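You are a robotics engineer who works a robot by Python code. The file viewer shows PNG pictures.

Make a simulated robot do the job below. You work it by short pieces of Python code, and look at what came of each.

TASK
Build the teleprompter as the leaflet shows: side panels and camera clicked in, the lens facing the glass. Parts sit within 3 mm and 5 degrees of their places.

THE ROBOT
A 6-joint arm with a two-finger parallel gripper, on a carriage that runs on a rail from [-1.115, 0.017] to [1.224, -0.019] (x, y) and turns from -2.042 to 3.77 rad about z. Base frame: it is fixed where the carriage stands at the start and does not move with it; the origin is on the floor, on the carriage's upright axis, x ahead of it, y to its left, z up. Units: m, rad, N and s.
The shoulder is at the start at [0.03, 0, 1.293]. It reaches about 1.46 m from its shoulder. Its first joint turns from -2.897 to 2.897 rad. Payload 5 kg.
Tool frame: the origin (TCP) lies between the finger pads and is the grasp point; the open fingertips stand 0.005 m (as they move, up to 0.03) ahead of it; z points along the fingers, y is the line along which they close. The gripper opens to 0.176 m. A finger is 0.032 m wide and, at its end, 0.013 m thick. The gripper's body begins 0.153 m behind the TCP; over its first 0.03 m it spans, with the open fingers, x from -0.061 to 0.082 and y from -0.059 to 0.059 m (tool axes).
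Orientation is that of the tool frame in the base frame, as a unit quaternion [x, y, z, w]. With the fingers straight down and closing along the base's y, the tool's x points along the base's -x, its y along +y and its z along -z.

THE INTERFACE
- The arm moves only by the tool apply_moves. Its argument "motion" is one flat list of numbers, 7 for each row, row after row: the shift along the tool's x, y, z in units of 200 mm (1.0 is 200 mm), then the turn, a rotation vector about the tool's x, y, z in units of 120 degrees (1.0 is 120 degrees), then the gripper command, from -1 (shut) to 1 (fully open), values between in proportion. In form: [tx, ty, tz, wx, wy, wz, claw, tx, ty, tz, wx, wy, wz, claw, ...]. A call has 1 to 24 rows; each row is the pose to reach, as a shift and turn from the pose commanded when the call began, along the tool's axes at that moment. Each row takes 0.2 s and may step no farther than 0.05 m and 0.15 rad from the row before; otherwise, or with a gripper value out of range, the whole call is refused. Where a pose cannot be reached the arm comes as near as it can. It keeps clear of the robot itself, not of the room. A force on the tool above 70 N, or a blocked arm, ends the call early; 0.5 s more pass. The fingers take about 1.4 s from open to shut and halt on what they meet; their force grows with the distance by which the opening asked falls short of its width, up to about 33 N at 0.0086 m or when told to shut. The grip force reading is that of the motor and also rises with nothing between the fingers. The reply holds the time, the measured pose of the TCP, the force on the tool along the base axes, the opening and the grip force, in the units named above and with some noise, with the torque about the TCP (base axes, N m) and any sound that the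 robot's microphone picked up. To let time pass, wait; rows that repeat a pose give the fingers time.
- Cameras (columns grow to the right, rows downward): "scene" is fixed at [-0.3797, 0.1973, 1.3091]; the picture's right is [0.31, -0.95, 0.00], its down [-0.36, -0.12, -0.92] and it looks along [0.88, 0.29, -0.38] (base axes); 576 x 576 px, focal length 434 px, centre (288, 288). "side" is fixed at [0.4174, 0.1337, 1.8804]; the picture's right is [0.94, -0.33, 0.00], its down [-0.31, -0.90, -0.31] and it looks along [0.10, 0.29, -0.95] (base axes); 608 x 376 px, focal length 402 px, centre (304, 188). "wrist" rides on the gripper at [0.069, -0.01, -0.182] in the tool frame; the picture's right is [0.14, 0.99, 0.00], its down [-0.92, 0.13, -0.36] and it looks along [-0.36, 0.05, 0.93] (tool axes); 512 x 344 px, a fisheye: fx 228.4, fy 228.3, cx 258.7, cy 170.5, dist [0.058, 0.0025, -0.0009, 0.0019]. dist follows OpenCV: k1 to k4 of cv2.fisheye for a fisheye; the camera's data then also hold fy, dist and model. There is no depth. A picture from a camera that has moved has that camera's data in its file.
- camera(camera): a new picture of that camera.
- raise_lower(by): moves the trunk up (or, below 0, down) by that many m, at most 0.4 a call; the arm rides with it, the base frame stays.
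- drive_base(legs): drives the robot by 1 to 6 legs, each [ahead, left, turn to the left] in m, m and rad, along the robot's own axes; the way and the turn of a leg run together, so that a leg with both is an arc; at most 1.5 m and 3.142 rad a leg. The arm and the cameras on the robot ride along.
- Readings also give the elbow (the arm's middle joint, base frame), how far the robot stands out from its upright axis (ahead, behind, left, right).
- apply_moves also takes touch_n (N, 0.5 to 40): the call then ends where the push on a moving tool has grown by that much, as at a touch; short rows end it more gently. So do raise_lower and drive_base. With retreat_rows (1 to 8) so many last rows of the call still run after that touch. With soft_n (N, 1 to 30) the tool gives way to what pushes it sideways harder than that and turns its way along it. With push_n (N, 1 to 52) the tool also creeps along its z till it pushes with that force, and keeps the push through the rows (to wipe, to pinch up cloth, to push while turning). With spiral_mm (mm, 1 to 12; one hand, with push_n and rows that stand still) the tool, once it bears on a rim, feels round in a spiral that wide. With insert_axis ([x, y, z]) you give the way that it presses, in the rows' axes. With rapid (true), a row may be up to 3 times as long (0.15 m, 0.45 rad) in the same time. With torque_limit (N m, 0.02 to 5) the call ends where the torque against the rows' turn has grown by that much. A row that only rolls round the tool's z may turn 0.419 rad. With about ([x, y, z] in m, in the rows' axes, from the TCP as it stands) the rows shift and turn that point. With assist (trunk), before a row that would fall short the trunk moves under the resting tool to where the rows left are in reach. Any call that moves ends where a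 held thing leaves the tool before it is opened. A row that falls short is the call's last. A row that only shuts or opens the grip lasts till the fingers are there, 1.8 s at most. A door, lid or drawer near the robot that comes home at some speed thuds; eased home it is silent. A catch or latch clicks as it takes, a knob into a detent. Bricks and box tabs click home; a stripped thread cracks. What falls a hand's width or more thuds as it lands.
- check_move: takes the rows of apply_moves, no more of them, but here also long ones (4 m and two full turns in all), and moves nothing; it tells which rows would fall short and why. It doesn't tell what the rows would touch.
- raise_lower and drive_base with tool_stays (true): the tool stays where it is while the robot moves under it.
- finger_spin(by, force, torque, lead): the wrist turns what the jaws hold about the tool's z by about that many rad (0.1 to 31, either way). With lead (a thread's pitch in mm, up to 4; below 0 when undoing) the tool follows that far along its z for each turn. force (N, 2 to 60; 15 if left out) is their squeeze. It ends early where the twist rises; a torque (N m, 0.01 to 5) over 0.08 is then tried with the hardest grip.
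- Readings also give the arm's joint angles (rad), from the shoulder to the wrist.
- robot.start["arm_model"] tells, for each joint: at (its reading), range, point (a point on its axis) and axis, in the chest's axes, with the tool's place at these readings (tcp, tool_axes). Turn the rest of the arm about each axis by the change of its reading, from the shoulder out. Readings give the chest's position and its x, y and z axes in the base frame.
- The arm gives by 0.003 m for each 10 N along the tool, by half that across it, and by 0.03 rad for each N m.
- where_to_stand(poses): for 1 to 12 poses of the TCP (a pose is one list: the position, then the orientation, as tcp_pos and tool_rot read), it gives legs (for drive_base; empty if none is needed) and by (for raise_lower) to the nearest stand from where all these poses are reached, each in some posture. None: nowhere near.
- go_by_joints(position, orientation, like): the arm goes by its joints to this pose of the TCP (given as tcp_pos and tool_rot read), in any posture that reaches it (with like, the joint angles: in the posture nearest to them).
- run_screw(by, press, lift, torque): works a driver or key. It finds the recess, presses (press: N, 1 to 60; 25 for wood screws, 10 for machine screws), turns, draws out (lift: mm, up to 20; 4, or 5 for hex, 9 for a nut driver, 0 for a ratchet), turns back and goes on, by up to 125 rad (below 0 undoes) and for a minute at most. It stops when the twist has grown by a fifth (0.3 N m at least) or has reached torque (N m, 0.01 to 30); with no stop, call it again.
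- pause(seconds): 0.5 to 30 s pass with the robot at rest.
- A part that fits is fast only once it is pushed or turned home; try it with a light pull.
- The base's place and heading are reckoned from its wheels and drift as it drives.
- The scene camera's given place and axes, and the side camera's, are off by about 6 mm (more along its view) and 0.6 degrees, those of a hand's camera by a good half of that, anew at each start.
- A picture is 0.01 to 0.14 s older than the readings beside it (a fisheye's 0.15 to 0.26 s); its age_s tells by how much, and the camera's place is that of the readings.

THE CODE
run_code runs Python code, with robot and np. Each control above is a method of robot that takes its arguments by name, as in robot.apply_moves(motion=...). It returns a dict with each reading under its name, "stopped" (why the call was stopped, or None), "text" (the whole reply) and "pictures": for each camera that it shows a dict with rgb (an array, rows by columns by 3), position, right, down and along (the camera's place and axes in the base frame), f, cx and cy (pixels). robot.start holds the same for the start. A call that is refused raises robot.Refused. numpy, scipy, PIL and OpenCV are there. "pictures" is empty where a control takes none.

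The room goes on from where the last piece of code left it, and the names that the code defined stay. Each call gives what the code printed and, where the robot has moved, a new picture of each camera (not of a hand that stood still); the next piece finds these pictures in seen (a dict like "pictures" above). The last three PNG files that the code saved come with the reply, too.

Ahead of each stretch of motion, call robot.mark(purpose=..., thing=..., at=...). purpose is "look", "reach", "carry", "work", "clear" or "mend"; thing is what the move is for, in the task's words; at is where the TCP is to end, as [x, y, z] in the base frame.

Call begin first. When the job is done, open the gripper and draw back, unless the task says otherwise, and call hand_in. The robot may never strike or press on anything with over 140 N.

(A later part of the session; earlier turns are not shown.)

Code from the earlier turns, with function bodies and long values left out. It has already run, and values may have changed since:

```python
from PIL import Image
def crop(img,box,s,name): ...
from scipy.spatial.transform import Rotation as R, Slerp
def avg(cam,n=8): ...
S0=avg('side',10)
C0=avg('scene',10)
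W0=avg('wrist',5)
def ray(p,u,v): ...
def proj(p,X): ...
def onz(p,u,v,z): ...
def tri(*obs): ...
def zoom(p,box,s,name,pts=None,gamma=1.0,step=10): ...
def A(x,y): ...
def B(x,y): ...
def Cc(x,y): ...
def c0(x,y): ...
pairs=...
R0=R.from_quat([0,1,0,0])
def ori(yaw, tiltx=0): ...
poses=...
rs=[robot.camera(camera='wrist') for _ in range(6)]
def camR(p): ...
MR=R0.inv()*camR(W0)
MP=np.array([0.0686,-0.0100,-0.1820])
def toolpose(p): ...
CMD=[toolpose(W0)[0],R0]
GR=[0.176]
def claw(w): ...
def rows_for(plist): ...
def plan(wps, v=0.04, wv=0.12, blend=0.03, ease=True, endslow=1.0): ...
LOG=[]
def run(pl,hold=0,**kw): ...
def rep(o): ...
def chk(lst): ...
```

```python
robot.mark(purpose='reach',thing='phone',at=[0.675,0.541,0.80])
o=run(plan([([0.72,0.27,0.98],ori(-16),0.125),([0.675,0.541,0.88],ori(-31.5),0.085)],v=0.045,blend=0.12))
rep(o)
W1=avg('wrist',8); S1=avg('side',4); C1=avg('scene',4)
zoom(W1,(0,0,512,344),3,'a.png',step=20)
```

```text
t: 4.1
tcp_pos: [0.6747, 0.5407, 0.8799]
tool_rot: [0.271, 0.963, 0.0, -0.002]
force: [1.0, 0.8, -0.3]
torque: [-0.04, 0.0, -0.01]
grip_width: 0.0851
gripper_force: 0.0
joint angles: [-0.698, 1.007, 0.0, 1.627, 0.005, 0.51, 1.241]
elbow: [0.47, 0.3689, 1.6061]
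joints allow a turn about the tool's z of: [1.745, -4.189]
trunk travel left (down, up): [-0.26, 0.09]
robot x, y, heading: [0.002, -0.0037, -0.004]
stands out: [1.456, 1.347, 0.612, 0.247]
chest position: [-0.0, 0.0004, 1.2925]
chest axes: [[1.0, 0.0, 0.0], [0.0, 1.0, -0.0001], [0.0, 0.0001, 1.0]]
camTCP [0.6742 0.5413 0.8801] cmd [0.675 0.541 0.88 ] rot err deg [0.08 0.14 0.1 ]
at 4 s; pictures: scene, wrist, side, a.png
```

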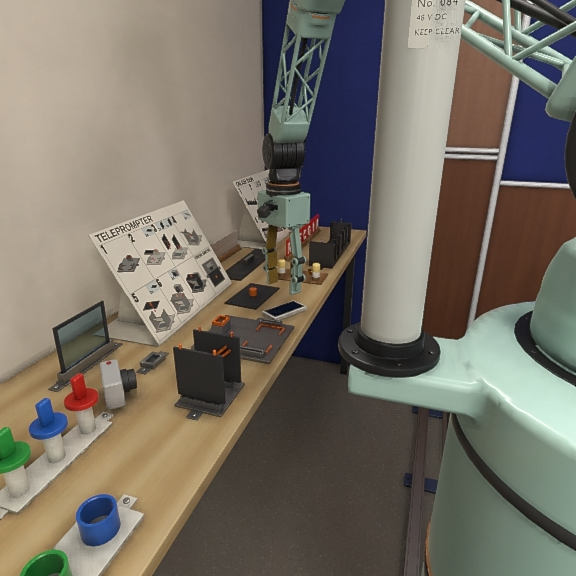

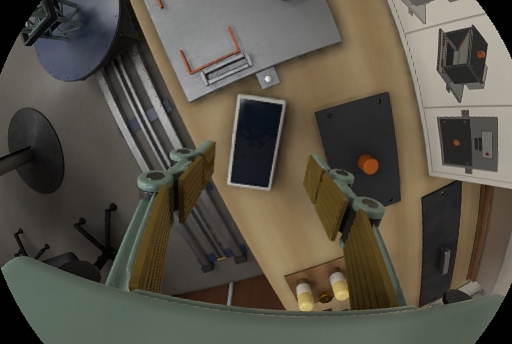

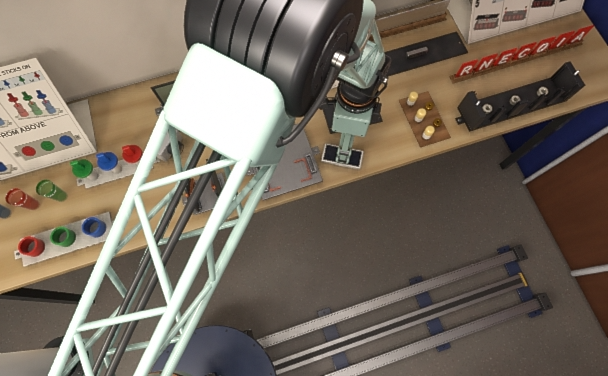

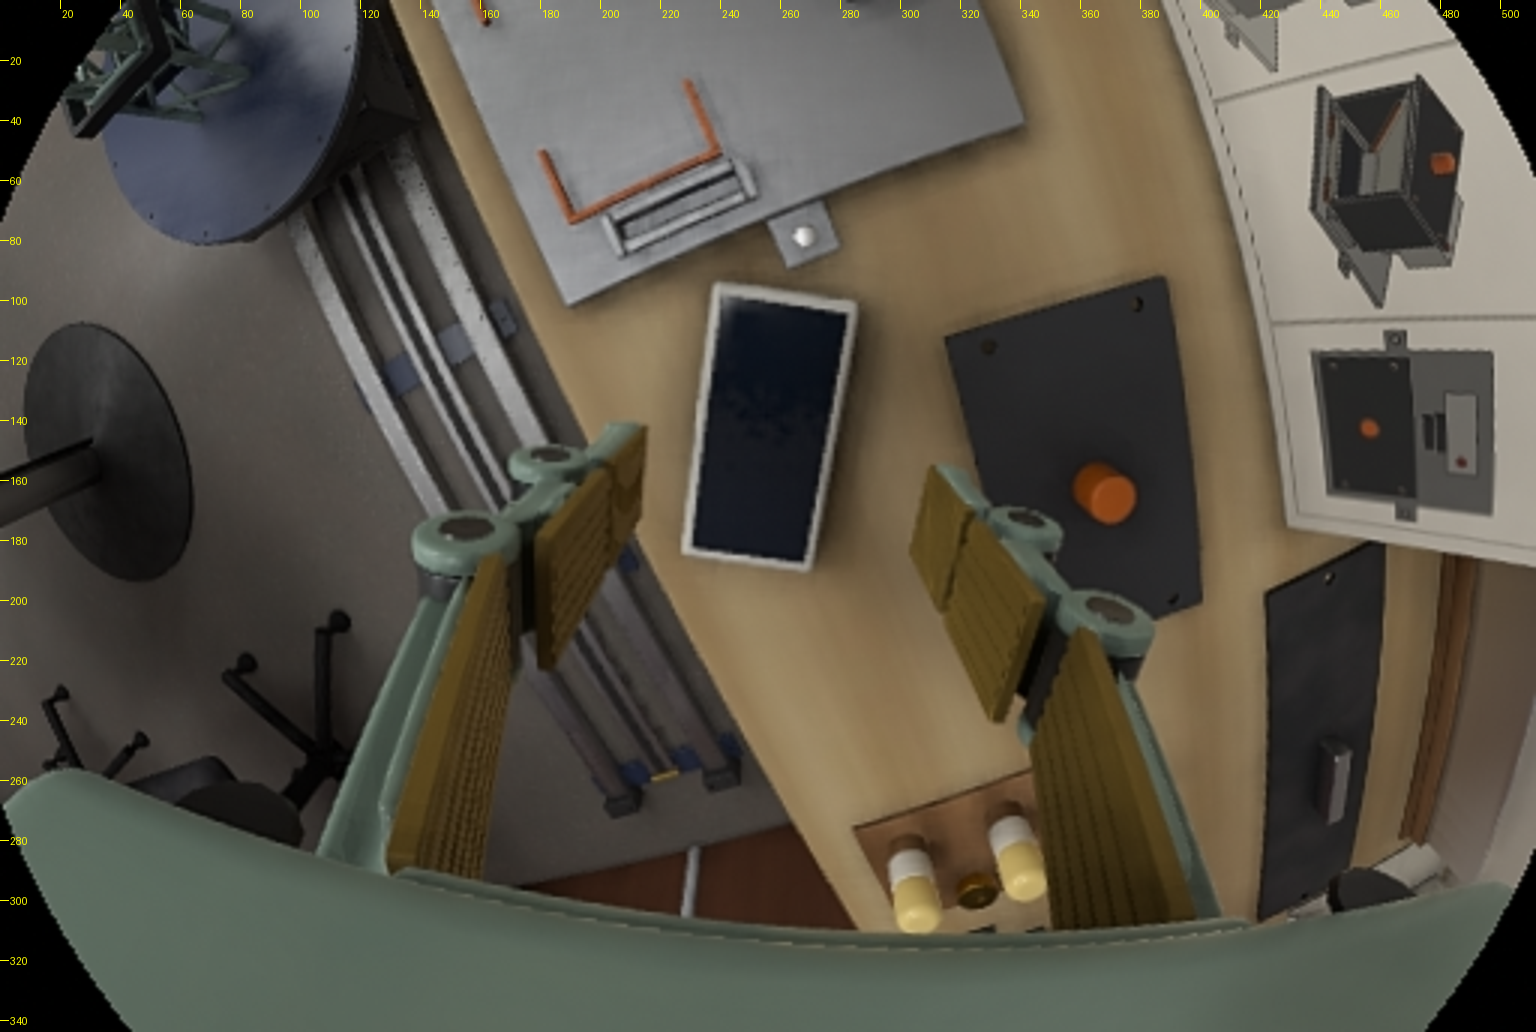

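```python
zoom(W1,(170,10,350,200),7,'a.png')
zoom(W1,(295,80,415,215),8,'b.png',gamma=0.7)
im=Image.fromarray(W1['rgb']).crop((420,15,512,185)).resize((92*8,170*8),Image.LANCZOS).rotate(90,expand=True); im.save('c.png')
```

```text
at 4 s; pictures: a.png, b.png, c.png
```

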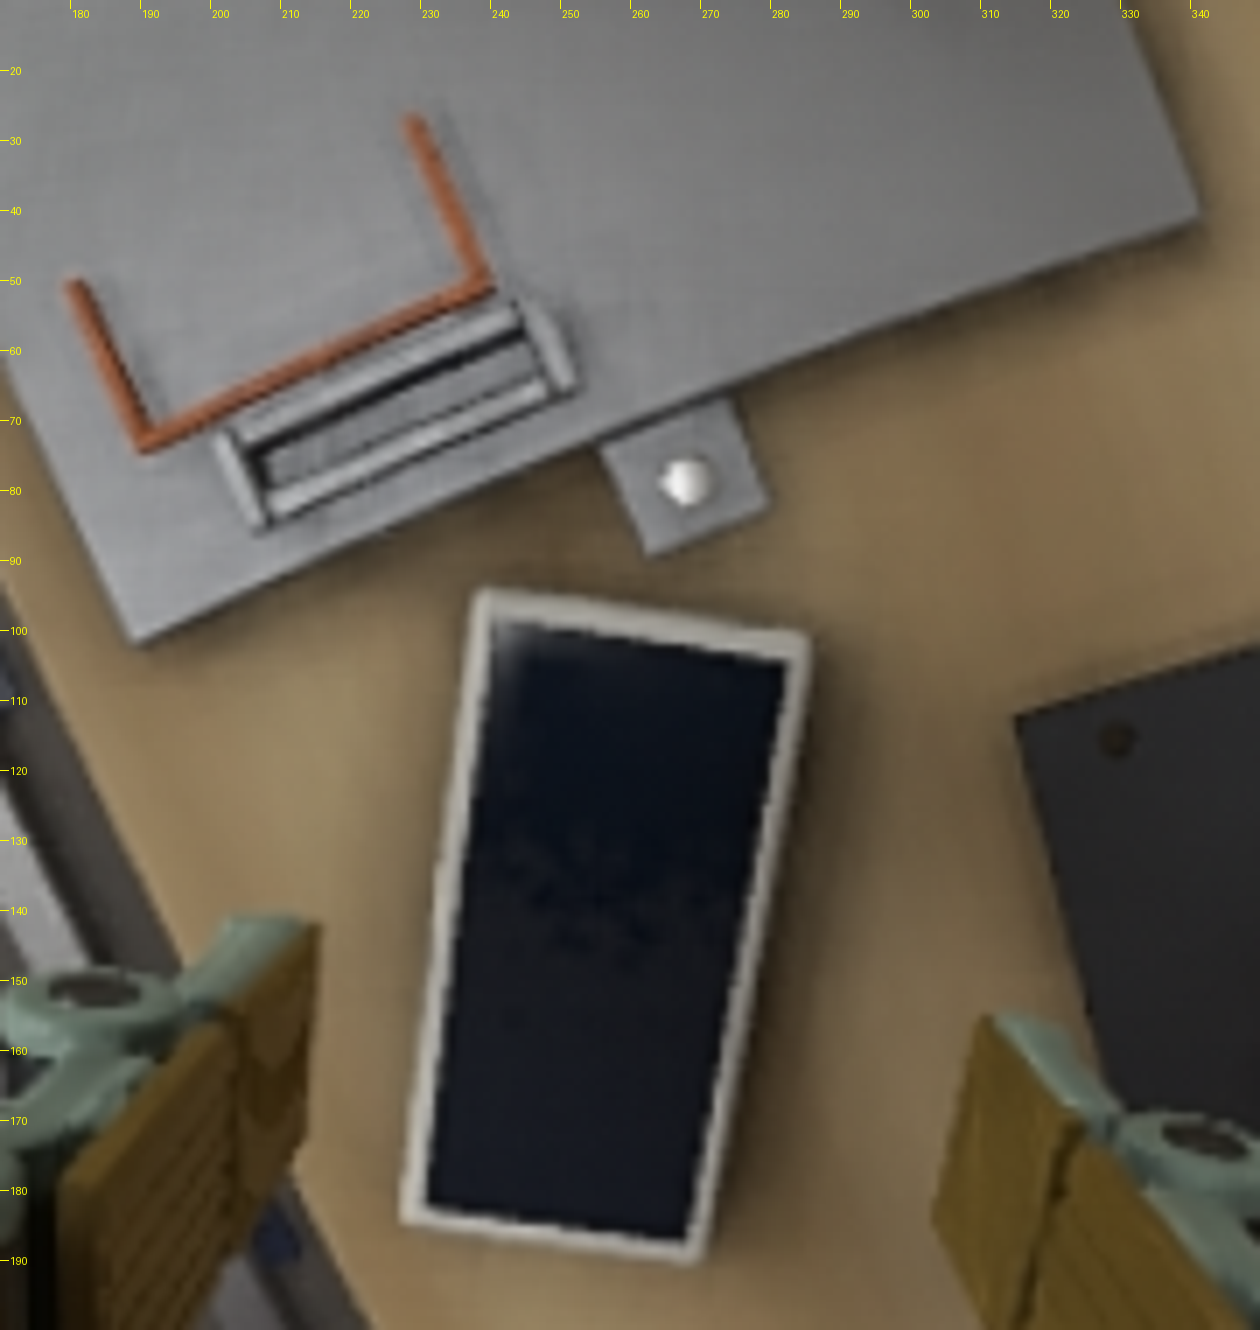

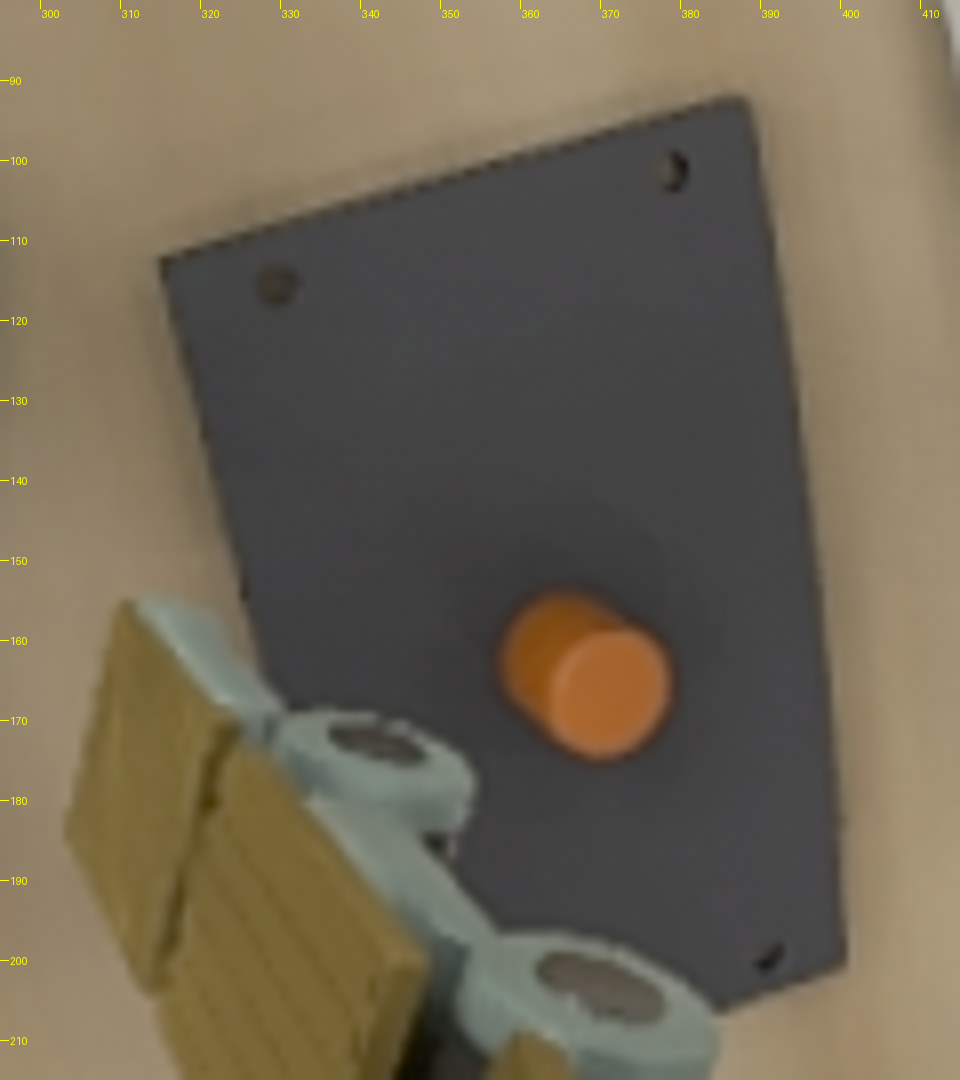

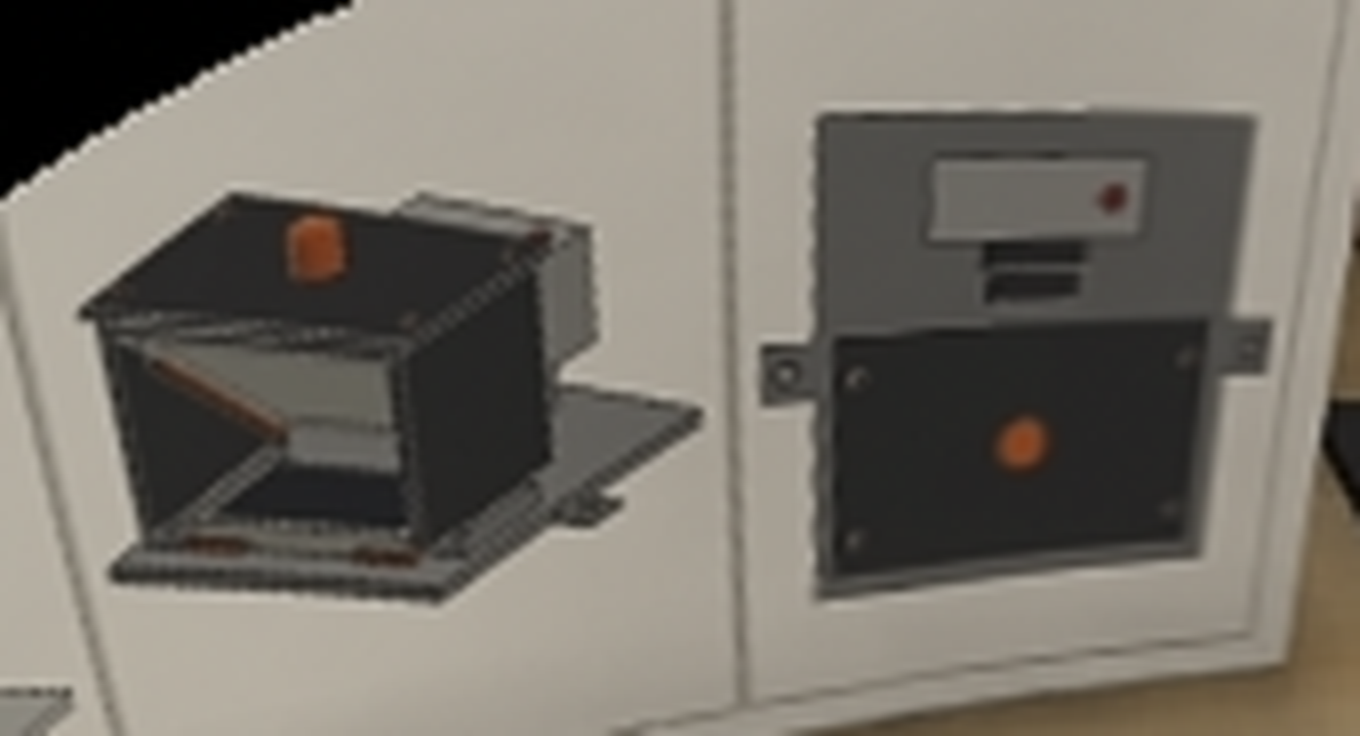

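```python
zoom(W0,(420,20,512,220),7,'a.png',gamma=0.8)
zoom(W0,(120,130,400,230),5,'b.png',gamma=0.8)
zoom(C1,(245,180,325,330),8,'c.png',gamma=0.8)
```

```text
at 4 s; pictures: a.png, b.png, c.png
```

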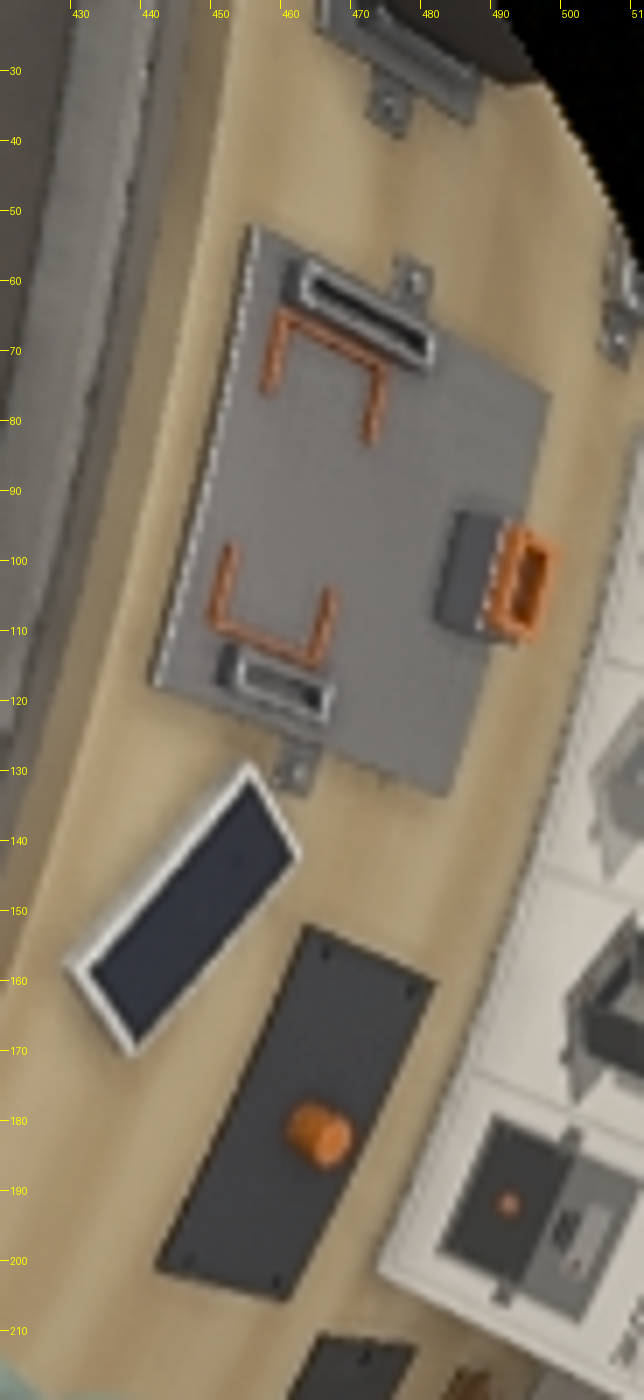

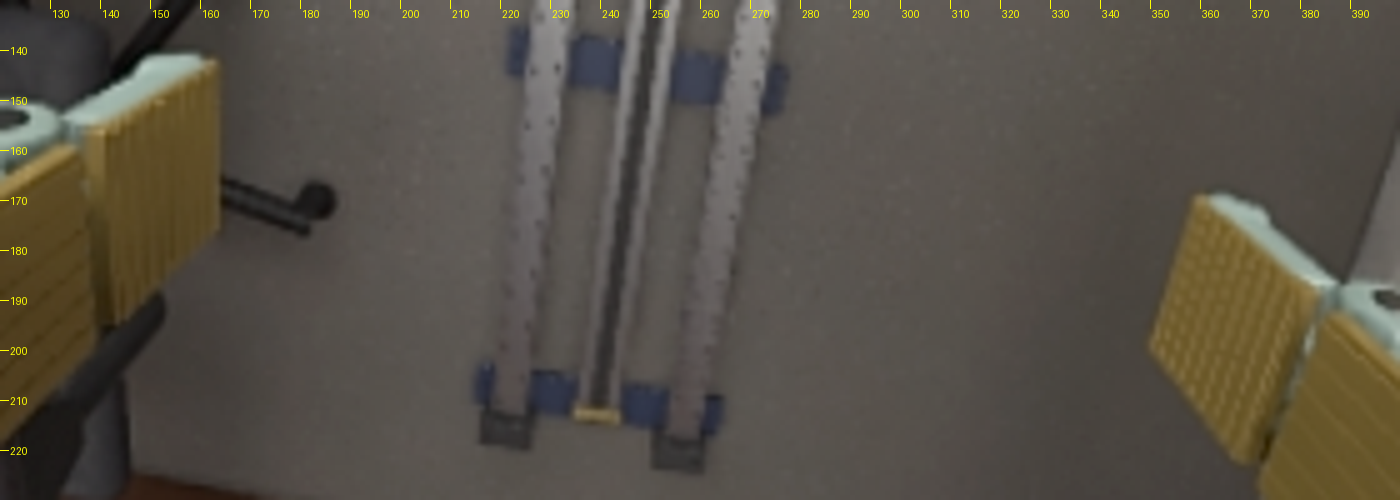

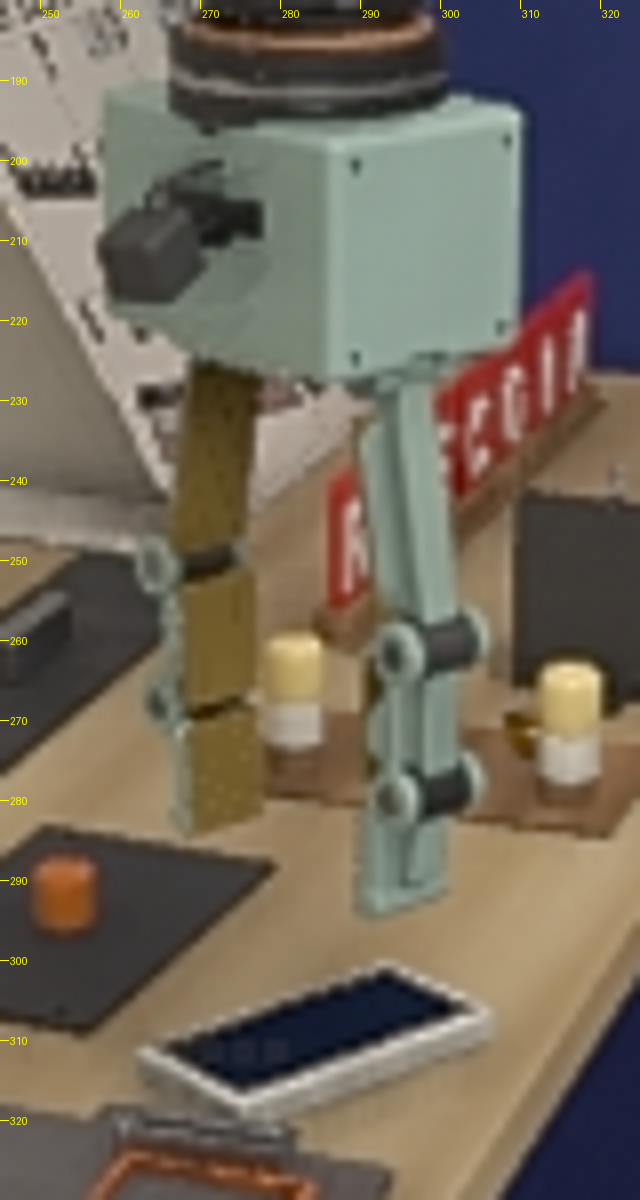

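```python
from scipy.optimize import least_squares
PICS={'S0':S0,'C0':C0,'W0':W0,'W1':W1,'C1':C1}
OBS=[]; FOBS=[]
def add(pk,box,s,d,sig=0.5):
    for n,(x,y) in d.items(): OBS.append((n,pk,box[0]+x/s,box[1]+y/s,sig))
for k,v in pairs.items():
    if k.startswith('cam top') or k.startswith('shoe') or k.startswith('phone'): sg=0.9
    else: sg=0.5
    for p,u,vv in v: OBS.append((k,'C0' if p is C0 else 'S0',u,vv,sg))
add('W1',(170,10),7,{'base near-right':(135,645),'base far-right':(1203,214),'base screwR':(686,481),'trayR near tip':(73,282),'trayR far tip':(411,117),'trayR near':(148,441),'trayR far':(481,282),
  'phone nr':(400,1222),'phone fr':(700,1263),'scr nl':(494,617),'scr fl':(792,661),'scr nr':(423,1207),'scr fr':(687,1243)},0.35)
add('W1',(295,80),8,{'lid nl':(158,259),'lid fl':(747,94),'lid fr':(849,966),'lid knob':(610,694),'hole nl':(277,285),'hole fl':(673,171),'hole fr':(768,957)},0.35)
add('W1',(0,0),3,{'leaf br':(1288,527)},0.7)
add('W0',(420,20),7,{'base near-left':(254,226),'base near-right':(156,684),'base far-right':(447,798),'base far-left':(552,396),'base screwR':(295,772),'base screwL':(413,282),'rack screwR':(389,107),
  'trayR near tip':(232,546),'trayR far tip':(331,590),'trayR near':(216,620),'trayR far':(315,660),'trayL near':(286,316),'trayL far':(382,368),'trayL near tip':(268,392),'trayL far tip':(370,443),
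  'scr nl':(248,779),'scr fl':(294,853),'scr nr':(89,971),'scr fr':(136,1044),'lid nl':(306,924),'lid fl':(437,984),'lid nr':(155,1270),'lid fr':(287,1303),'lid knob':(334,1140),'hole nl':(326,952),'hole fl':(412,991),'hole fr':(277,1283),'leaf br':(378,1270)},0.5)
add('S0',(140,110),7,{'base far-left':(728,210),'base screwR':(1229,285),'base screwL':(766,430),'rack screwR':(638,540),'trayR near tip':(1130,497),'trayR far tip':(1080,364),'trayR near':(1197,478),'trayR far':(1152,345),'trayL near':(917,562),'trayL far':(872,428),'trayL near tip':(985,543),'trayL far tip':(942,409),'hole nl':(1340,129),'leaf bl':(648,66)},0.5)
add('S0',(195,0),8,{'leaf br':(1316,638),'leaf tl':(30,178),'hole fl':(1043,869)},0.5)
add('C0',(85,195),8,{'leaf br':(1173,705),'leaf tl':(22,318),'leaf bl':(592,1200)},0.6)
add('C0',(160,270),7,{'trayR near tip':(838,447),'trayR far tip':(676,422),'trayR near':(868,408),'trayR far':(708,382),'trayL near':(742,577),'trayL near tip':(780,527),'trayL far tip':(610,497),'scr nl':(806,326),'scr fl':(733,290),'scr fr':(933,219),'scr nr':(1008,252)},0.5)
def addf(pk,seenby,box,s,w,d,sig=0.5):
    for (sx,sy),(x,y) in d.items(): FOBS.append((pk,seenby,w,sx,sy,box[0]+x/s,box[1]+y/s,sig))
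addf('W0','W0',(120,130),5,0.176,{(1,-1):(217,60),(-1,-1):(220,228),(1,1):(1196,196),(-1,1):(1149,347)})
addf('W1','W1',(170,10),7,0.085,{(1,-1):(320,925),(-1,-1):(307,1138),(1,1):(982,1016),(-1,1):(932,1218)})
addf('W1','C1',(245,180),8,0.085,{(1,1):(193,836),(-1,1):(262,821),(1,-1):(359,908)},0.7)
CAL={'S':np.zeros(6),'C':np.zeros(6),'W':np.zeros(6),'uv':np.zeros(2)}
def fix(p,cal=None):
    cal=cal or CAL
    kind='W' if p.get('model')=='fisheye' else ('S' if p['rgb'].shape[0]==376 else 'C')
    c=cal[kind]; r=camR(p); q=dict(p)
    q['position']=p['position']+r.apply(c[:3]); M=(r*R.from_rotvec(c[3:])).as_matrix()
    q['right'],q['down'],q['along']=M[:,0],M[:,1],M[:,2]
    return q
PT={}; ZT={}; HW=[0.015]; EXTRA=[]
def bundle(verbose=True):
    from collections import Counter
    cnt=Counter(o[0] for o in OBS); names=[n for n in cnt if cnt[n]>=2]
    ws=sorted(set(f[2] for f in FOBS))
    X0=[PT[n] if n in PT else tri(*[(fix(PICS[o[1]]),o[2],o[3]) for o in OBS if o[0]==n])[0] for n in names]
    x0=np.r_[CAL['S'],CAL['C'],CAL['W'],HW[0],[ZT.get(w,0.02) for w in ws],np.ravel(X0)]
    idx={n:i for i,n in enumerate(names)}; ob=[o for o in OBS if o[0] in idx]
    grp={k:[i for i,o in enumerate(ob) if o[1]==k] for k in PICS}
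    UV=np.array([[o[2],o[3]] for o in ob]); SG=np.array([o[4] for o in ob]); PI=np.array([idx[o[0]] for o in ob])
    TP={k:toolpose(p) for k,p in PICS.items() if k[0]=='W'}
    def res(x,full=False):
        cal={'S':x[:6],'C':x[6:12],'W':x[12:18]}; hw=x[18]; zt=dict(zip(ws,x[19:19+len(ws)])); X=x[19+len(ws):].reshape(-1,3)
        F={k:fix(p,cal) for k,p in PICS.items()}; e=np.zeros((len(ob),2))
        for k,g in grp.items():
            if g: e[g]=proj(F[k],X[PI[g]])-UV[g]
        ef=np.array([proj(F[sb],TP[pk][0]+TP[pk][1].apply([sx*hw,sy*w/2,zt[w]]))-[u,v] for pk,sb,w,sx,sy,u,v,sg in FOBS])
        if full: return e,ef
        pr=np.r_[x[:3]/[.005,.005,.009],x[3:6]/0.009,x[6:9]/[.005,.005,.009],x[9:12]/0.009,x[12:15]/[.003,.003,.005],x[15:18]/0.005,(hw-0.0155)/0.001,(zt[0.176]-0.005)/0.001]
        ex=[f(lambda n:X[idx[n]]) for f in EXTRA]
        return np.r_[(e/SG[:,None]).ravel(),(ef/np.array([f[7] for f in FOBS])[:,None]).ravel(),pr,np.concatenate([np.atleast_1d(a) for a in ex]) if ex else []]
    s=least_squares(res,x0,loss='soft_l1',f_scale=1.5,x_scale=0.001); x=s.x
    CAL['S'],CAL['C'],CAL['W']=x[:6],x[6:12],x[12:18]; HW[0]=x[18]; ZT.update(zip(ws,x[19:19+len(ws)]))
    for n,X in zip(names,x[19+len(ws):].reshape(-1,3)): PT[n]=X
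    e,ef=res(x,True)
    for k in 'SCW': print(k,(CAL[k][:3]*1000).round(1),np.degrees(CAL[k][3:]).round(2))
    print('hw',HW,'zt',{k:round(v,4) for k,v in ZT.items()},'rms',{k:round(float(np.sqrt((e[g]**2).mean())),2) for k,g in grp.items() if g})
    print('finger res',ef.round(1).tolist())
    print('bad',[(o[0],o[1],ee.round(1).tolist()) for o,ee in zip(ob,e) if np.linalg.norm(ee)>2.2*o[4]])
    if verbose:
        for n in names: print(n,PT[n].round(4))
def level(ns,s=0.0004): EXTRA.append(lambda g:(np.array([g(n)[2] for n in ns])-np.mean([g(n)[2] for n in ns]))/s)
level(['base near-left','base near-right','base far-left','base far-right']); level(['scr nl','scr fl','scr nr','scr fr']); level(['lid nl','lid fl','lid nr','lid fr','hole nl','hole fl','hole fr'])
level(['base screwL','base screwR','rack screwL','rack screwR','glass screwL','glass screwR','sock screwL'],0.0007)
level([n for n in set(o[0] for o in OBS) if n.startswith('tray')],0.0006)
bundle()
```

```text
S [-1.8 -2.2 -6.2] [ 0.22 -0.32  0.02]
C [3.  0.1 3.1] [ 0.01  0.51 -0.1 ]
W [-1.7 -3.4  1.8] [ 0.25 -0.01 -0.25]
hw [np.float64(0.01548570070975395)] zt {0.085: np.float64(0.0258), 0.176: np.float64(0.0049)} rms {'S0': 0.26, 'C0': 0.25, 'W0': 0.26, 'W1': 0.08}
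finger res [[-0.1, 0.1], [-0.6, -0.7], [0.2, -0.2], [0.2, -0.4], [2.4, 0.3], [1.7, 0.5], [-2.6, -0.3], [-2.1, 0.3], [0.3, -0.4], [0.2, -1.2], [-0.5, -0.4]]
bad []
base near-left [0.4068 0.4856 0.7839]
base near-right [0.589  0.4838 0.784 ]
base far-right [0.5916 0.6816 0.7841]
pinL far [0.2294 0.5942 0.9062]
pinL near [0.2278 0.5236 0.9079]
pinR far [0.3007 0.5932 0.9065]
pinR near [0.2976 0.5217 0.9093]
rack near-left [0.2094 0.5101 0.7815]
rack near-right [0.3177 0.5079 0.7818]
rack screwL [0.1962 0.5579 0.7812]
lid knob [0.7486 0.6627 0.8044]
lid nl [0.6619 0.6189 0.7824]
lid fl [0.671  0.722  0.7825]
lid fr [0.8374 0.7085 0.7825]
lid nr [0.8285 0.6051 0.7825]
phone fl [0.6364 0.5907 0.7889]
phone nl [0.6048 0.5415 0.7923]
phone nr [0.7035 0.4816 0.7902]
phone fr [0.7328 0.5297 0.791 ]
cam button [0.2179 0.7547 0.8424]
cam top bl [0.1536 0.7136 0.8385]
cam top fl [0.171  0.6888 0.8405]
cam top br [0.2169 0.7748 0.839 ]
cam top fr [0.2358 0.7488 0.8406]
glass tl [0.2088 0.8676 0.9052]
glass tr [0.349  0.8632 0.9062]
glass screwL [0.1864 0.8677 0.7812]
glass screwR [0.3689 0.8644 0.7814]
sock screwL [0.2959 0.7363 0.7815]
shoe nl [0.4784 0.6358 0.8214]
shoe fl [0.4805 0.6643 0.8207]
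shoe fr [0.5236 0.6626 0.82  ]
shoe nr [0.5218 0.6343 0.8215]
base screwR [0.603  0.5814 0.7812]
trayR near tip [0.529  0.5026 0.7895]
trayR far tip [0.5296 0.5645 0.7895]
trayR near [0.5593 0.5026 0.7895]
trayR far [0.5598 0.5637 0.7898]
scr nl [0.6113 0.5433 0.7912]
scr fl [0.6372 0.5855 0.7911]
scr nr [0.702  0.4874 0.7913]
scr fr [0.7279 0.529  0.7911]
hole nl [0.6723 0.6351 0.7825]
hole fl [0.6783 0.705  0.7825]
hole fr [0.8272 0.6917 0.7825]
leaf br [0.8142 0.7638 0.7858]
base far-left [0.4094 0.6859 0.7841]
base screwL [0.3954 0.5838 0.7813]
rack screwR [0.3314 0.5544 0.7813]
trayL near [0.4368 0.5049 0.7894]
trayL far [0.4377 0.566  0.7896]
trayL near tip [0.4675 0.503  0.7898]
trayL far tip [0.4685 0.5656 0.7898]
leaf bl [0.3959 0.7633 0.784 ]
leaf tl [0.3949 0.9148 1.042 ]
at 4 s; pictures: none, as the robot has not moved
```

```python
DY={}
def bundle(verbose=True):
    from collections import Counter
    cnt=Counter(o[0] for o in OBS); names=[n for n in cnt if cnt[n]>=2]
    ws=sorted(set(f[2] for f in FOBS)); nw=len(ws)
    X0=[PT[n] if n in PT else tri(*[(fix(PICS[o[1]]),o[2],o[3]) for o in OBS if o[0]==n])[0] for n in names]
    x0=np.r_[CAL['S'],CAL['C'],CAL['W'],HW[0],[ZT.get(w,0.02) for w in ws],[DY.get(w,0.0) for w in ws],np.ravel(X0)]
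    idx={n:i for i,n in enumerate(names)}; ob=[o for o in OBS if o[0] in idx]
    grp={k:[i for i,o in enumerate(ob) if o[1]==k] for k in PICS}
    UV=np.array([[o[2],o[3]] for o in ob]); SG=np.array([o[4] for o in ob]); PI=np.array([idx[o[0]] for o in ob])
    TP={k:toolpose(p) for k,p in PICS.items() if k[0]=='W'}; cache={}
    def res(x,full=False):
        cal={'S':x[:6],'C':x[6:12],'W':x[12:18]}; hw=x[18]; zt=dict(zip(ws,x[19:19+nw])); dy=dict(zip(ws,x[19+nw:19+2*nw])); X=x[19+2*nw:].reshape(-1,3)
        key=x[:19+2*nw].tobytes()
        if key not in cache:
            if len(cache)>200: cache.clear()
            F={k:fix(p,cal) for k,p in PICS.items()}
            cache[key]=(F,np.array([proj(F[sb],TP[pk][0]+TP[pk][1].apply([sx*hw,sy*(w/2+dy[w]),zt[w]]))-[u,v] for pk,sb,w,sx,sy,u,v,sg in FOBS]))
        F,ef=cache[key]; e=np.zeros((len(ob),2))
        for k,g in grp.items():
            if g: e[g]=proj(F[k],X[PI[g]])-UV[g]
        if full: return e,ef
        pr=np.r_[x[:3]/[.005,.005,.009],x[3:6]/0.009,x[6:9]/[.005,.005,.009],x[9:12]/0.009,x[12:15]/[.003,.003,.005],x[15:18]/0.005,(hw-0.0155)/0.001,(zt[0.176]-0.005)/0.002,x[19+nw:19+2*nw]/0.003]
        ex=[f(lambda n:X[idx[n]]) for f in EXTRA]
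        return np.r_[(e/SG[:,None]).ravel(),(ef/np.array([f[7] for f in FOBS])[:,None]).ravel(),pr,np.concatenate([np.atleast_1d(a) for a in ex]) if ex else []]
    s=least_squares(res,x0,loss='soft_l1',f_scale=1.5,x_scale=0.001,max_nfev=40); x=s.x
    CAL['S'],CAL['C'],CAL['W']=x[:6],x[6:12],x[12:18]; HW[0]=x[18]; ZT.update(zip(ws,x[19:19+nw])); DY.update(zip(ws,x[19+nw:19+2*nw]))
    for n,X in zip(names,x[19+2*nw:].reshape(-1,3)): PT[n]=X
    e,ef=res(x,True); cov=np.linalg.inv(s.jac.T@s.jac); sd=np.sqrt(np.diag(cov))
    for k in 'SCW': print(k,(CAL[k][:3]*1000).round(1),np.degrees(CAL[k][3:]).round(2))
    print('W sd',(sd[12:15]*1000).round(1),np.degrees(sd[15:18]).round(2))
    print('hw',round(HW[0],4),'zt',{k:round(float(v),4) for k,v in ZT.items()},'dy',{k:round(float(v),4) for k,v in DY.items()},'rms',{k:round(float(np.sqrt((e[g]**2).mean())),2) for k,g in grp.items() if g})
    print('finger res',ef.round(1).tolist())
    print('bad',[(o[0],o[1],ee.round(1).tolist()) for o,ee in zip(ob,e) if np.linalg.norm(ee)>2.2*o[4]])
    for i,n in enumerate(names):
        if verbose is True or (verbose and any(n.startswith(a) for a in verbose)): print(n,PT[n].round(4),(sd[19+2*nw+3*i:22+2*nw+3*i]*1000).round(1))
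bundle(['scr','tray','base','lid'])
def rectinfo(nl,fl,nr,fr):
    a,b,c,d=[PT[k] if isinstance(k,str) else k for k in (nl,fl,nr,fr)]; u=(c+d-a-b)/2; v=(b+d-a-c)/2
    print('centre',((a+b+c+d)/4).round(4),'len',np.linalg.norm(u).round(4),np.linalg.norm(v).round(4),'yaw',np.degrees(np.arctan2(u[1],u[0])).round(2),(np.degrees(np.arctan2(v[1],v[0]))-90).round(2))
rectinfo('scr nl','scr fl','scr nr','scr fr'); rectinfo('trayL near','trayL far','trayR near','trayR far'); rectinfo('base near-left','base far-left','base near-right','base far-right'); rectinfo('lid nl','lid fl','lid nr','lid fr')
```

```text
S [-2.3 -1.7 -7.5] [ 0.25 -0.34  0.05]
C [ 2.8 -0.3  1.6] [-0.02  0.51 -0.05]
W [-1.7 -3.5  0.9] [ 0.31 -0.04 -0.23]
W sd [0.3 0.8 2.3] [0.16 0.07 0.08]
hw 0.0156 zt {0.085: 0.0276, 0.176: 0.0048} dy {0.085: 0.0027, 0.176: 0.0001} rms {'S0': 0.26, 'C0': 0.25, 'W0': 0.25, 'W1': 0.09}
finger res [[0.3, 0.5], [-0.2, -0.2], [0.0, -0.0], [0.1, -0.0], [0.3, -0.2], [-0.3, -0.0], [-0.4, -0.2], [0.1, 0.3], [-0.2, -0.2], [-0.3, -0.9], [0.2, 0.5]]
bad []
base near-left [0.406  0.4859 0.7841] [1.3 1.2 2.3]
base near-right [0.5882 0.4838 0.7842] [0.8 0.6 2.3]
base far-right [0.591  0.6821 0.7843] [0.7 0.8 2.3]
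lid knob [0.7484 0.663  0.8044] [1.1 0.9 2.8]
lid nl [0.6614 0.6192 0.7823] [0.7 0.6 2.5]
lid fl [0.6706 0.7226 0.7824] [0.8 1.  2.5]
lid fr [0.8373 0.7089 0.7825] [1.1 0.9 2.5]
lid nr [0.8281 0.6053 0.7824] [1.4 1.4 2.5]
base screwR [0.6023 0.5817 0.7815] [0.7 0.5 2.5]
trayR near tip [0.5281 0.5027 0.7898] [0.9 0.6 2.2]
trayR far tip [0.5287 0.5647 0.7897] [0.9 0.5 2.2]
trayR near [0.5585 0.5027 0.7898] [0.8 0.6 2.2]
trayR far [0.559  0.5639 0.79  ] [0.8 0.5 2.2]
scr nl [0.6106 0.5435 0.7913] [0.7 0.5 2.3]
scr fl [0.6366 0.5857 0.7912] [0.7 0.5 2.3]
scr nr [0.7015 0.4874 0.7914] [0.7 0.6 2.3]
scr fr [0.7275 0.529  0.7912] [0.8 0.5 2.3]
base far-left [0.4086 0.6864 0.7842] [1.4 1.9 2.3]
base screwL [0.3946 0.5841 0.7817] [1.4 1.7 2.6]
trayL near [0.436  0.5052 0.7896] [1.3 1.1 2.2]
trayL far [0.4369 0.5664 0.7898] [1.3 1.6 2.3]
trayL near tip [0.4667 0.5033 0.79  ] [1.2 1.1 2.2]
trayL far tip [0.4678 0.5659 0.79  ] [1.2 1.2 2.3]
centre [0.6691 0.5364 0.7913] len 0.1069 0.0493 yaw -31.81 -31.74
centre [0.4976 0.5345 0.7898] len 0.1223 0.0612 yaw -1.17 -0.68
centre [0.4985 0.5845 0.7842] len 0.1823 0.1994 yaw -0.99 -0.78
centre [0.7493 0.664  0.7824] len 0.1673 0.1039 yaw -4.73 -5.07
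at 4 s; pictures: none, as the robot has not moved
```

```python
def toolcam(p):
    q=fix(p); tp,tr=toolpose(p); q=dict(q); q['position']=tr.inv().apply(q['position']-tp)
    for k in ('right','down','along'): q[k]=tr.inv().apply(q[k])
    return q
def onplane(p,u,v,ax,val):
    d=ray(p,u,v); return p['position']+d*(val-p['position'][ax])/d[ax]
T1=toolcam(W1); print(T1['position'])
print('w .085')
for x,y in [(320,925),(238,1010),(225,1025),(75,1185)]: print(onplane(T1,170+x/7,10+y/7,0,0.0156).round(4))
for x,y in [(125,600),(218,716),(228,760),(415,965)]: print(onplane(T1,295+x/8,80+y/8,0,0.0156).round(4))
print('w .176')
for x,y in [(217,60),(103,135),(80,155)]: print(onplane(T1,120+x/5,130+y/5,0,0.0156).round(4))
for x,y in [(1196,196),(1305,292),(1330,320)]: print(onplane(T1,120+x/5,130+y/5,0,0.0156).round(4))
zoom(W1,(110,130,400,310),5,'a.png',gamma=0.7)
```

```text
[ 0.07127272 -0.01212053 -0.17994505]
w .085
[ 0.0156 -0.0453  0.0268]
[ 0.0156 -0.0472 -0.0134]
[ 0.0156 -0.0474 -0.019 ]
[ 0.0156 -0.0495 -0.0635]
[0.0156 0.0459 0.0277]
[ 0.0156  0.0472 -0.0114]
[ 0.0156  0.0448 -0.0241]
[ 0.0156  0.0492 -0.0638]
w .176
[ 0.0156 -0.0889  0.0062]
[ 0.0156 -0.0888 -0.0371]
[ 0.0156 -0.0879 -0.0456]
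[0.0156 0.088  0.0047]
[ 0.0156  0.0891 -0.0362]
[ 0.0156  0.0881 -0.046 ]
at 4 s; pictures: a.png
```

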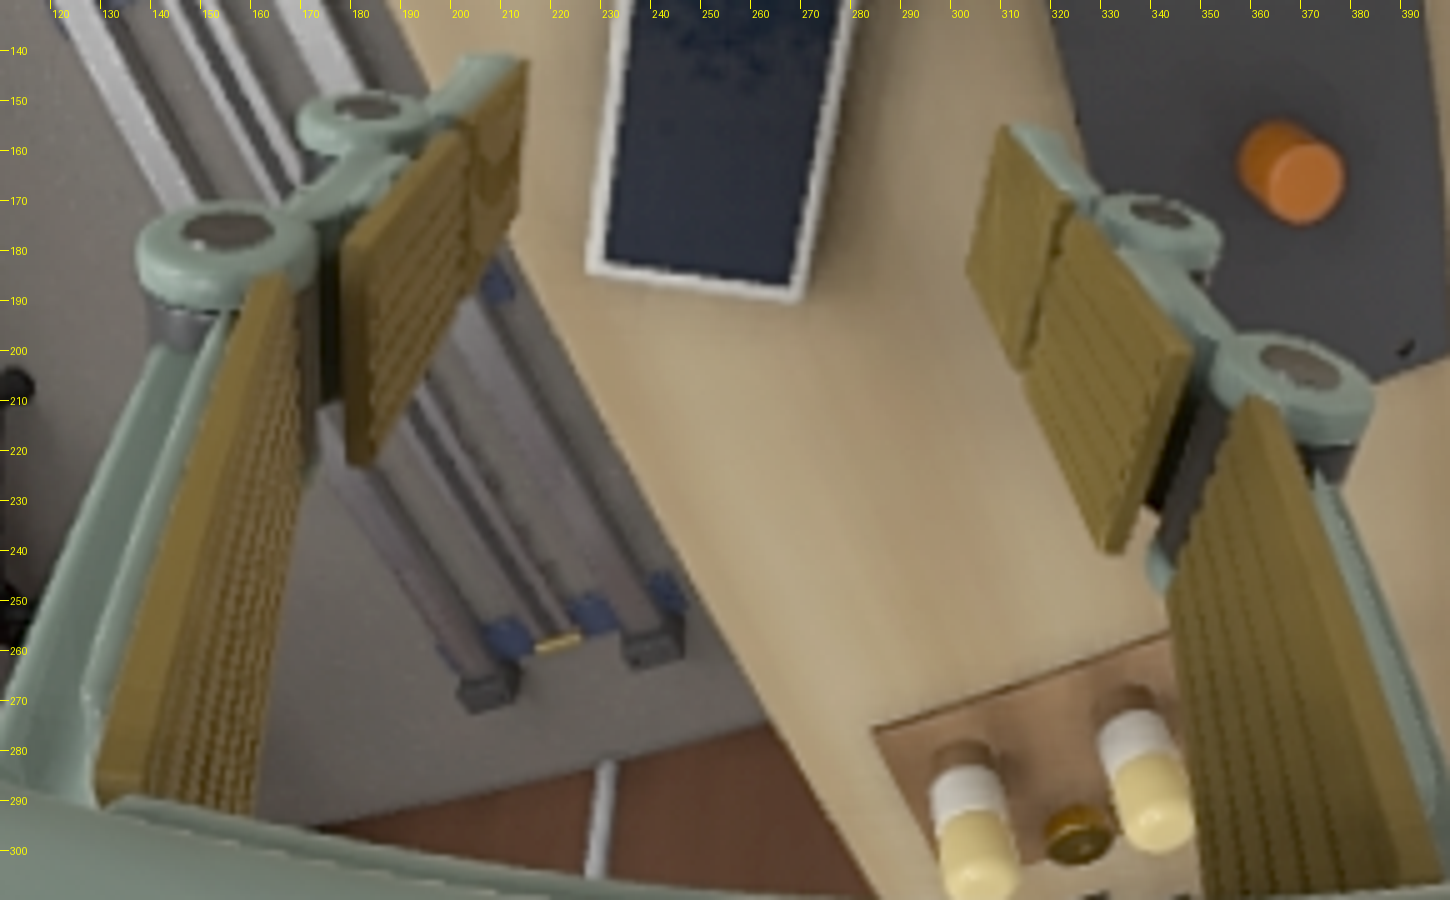

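```python
o=run(plan([([0.6691,0.5364,0.845],ori(-31.8),0.078),([0.6691,0.5364,0.817],ori(-31.8),0.074)],v=0.025,blend=0.01))
rep(o)
W2=avg('wrist',8); C2=avg('scene',4); PICS['W2']=W2; PICS['C2']=C2
names=[n for n in PT]
zoom(W2,(140,0,380,240),6,'a.png',pts=proj(fix(W2),np.array([PT[n] for n in names])))
zoom(W2,(320,50,470,230),7,'b.png',gamma=0.7,pts=proj(fix(W2),np.array([PT[n] for n in names])))
zoom(C2,(245,260,325,340),10,'c.png',gamma=0.8)
```

```text
t: 5.6
tcp_pos: [0.6691, 0.5372, 0.8152]
tool_rot: [0.275, 0.962, 0.0, 0.0]
force: [-0.2, 0.3, 0.0]
torque: [0.02, -0.03, 0.02]
grip_width: 0.074
gripper_force: 0.1
joint angles: [-0.7, 1.084, 0.0, 1.625, 0.0, 0.435, 1.257]
elbow: [0.4818, 0.3845, 1.558]
joints allow a turn about the tool's z of: [1.745, -4.189]
trunk travel left (down, up): [-0.26, 0.09]
robot x, y, heading: [0.002, -0.0037, -0.004]
stands out: [1.456, 1.347, 0.608, 0.247]
chest position: [-0.0, 0.0002, 1.2925]
chest axes: [[1.0, 0.0, 0.0], [0.0, 1.0, 0.0], [0.0, 0.0, 1.0]]
camTCP [0.6674 0.5364 0.8163] cmd [0.6691 0.5364 0.817 ] rot err deg [-0.03 -0.01 -0.  ]
at 6 s; pictures: scene, wrist, side, a.png, b.png, c.png
```

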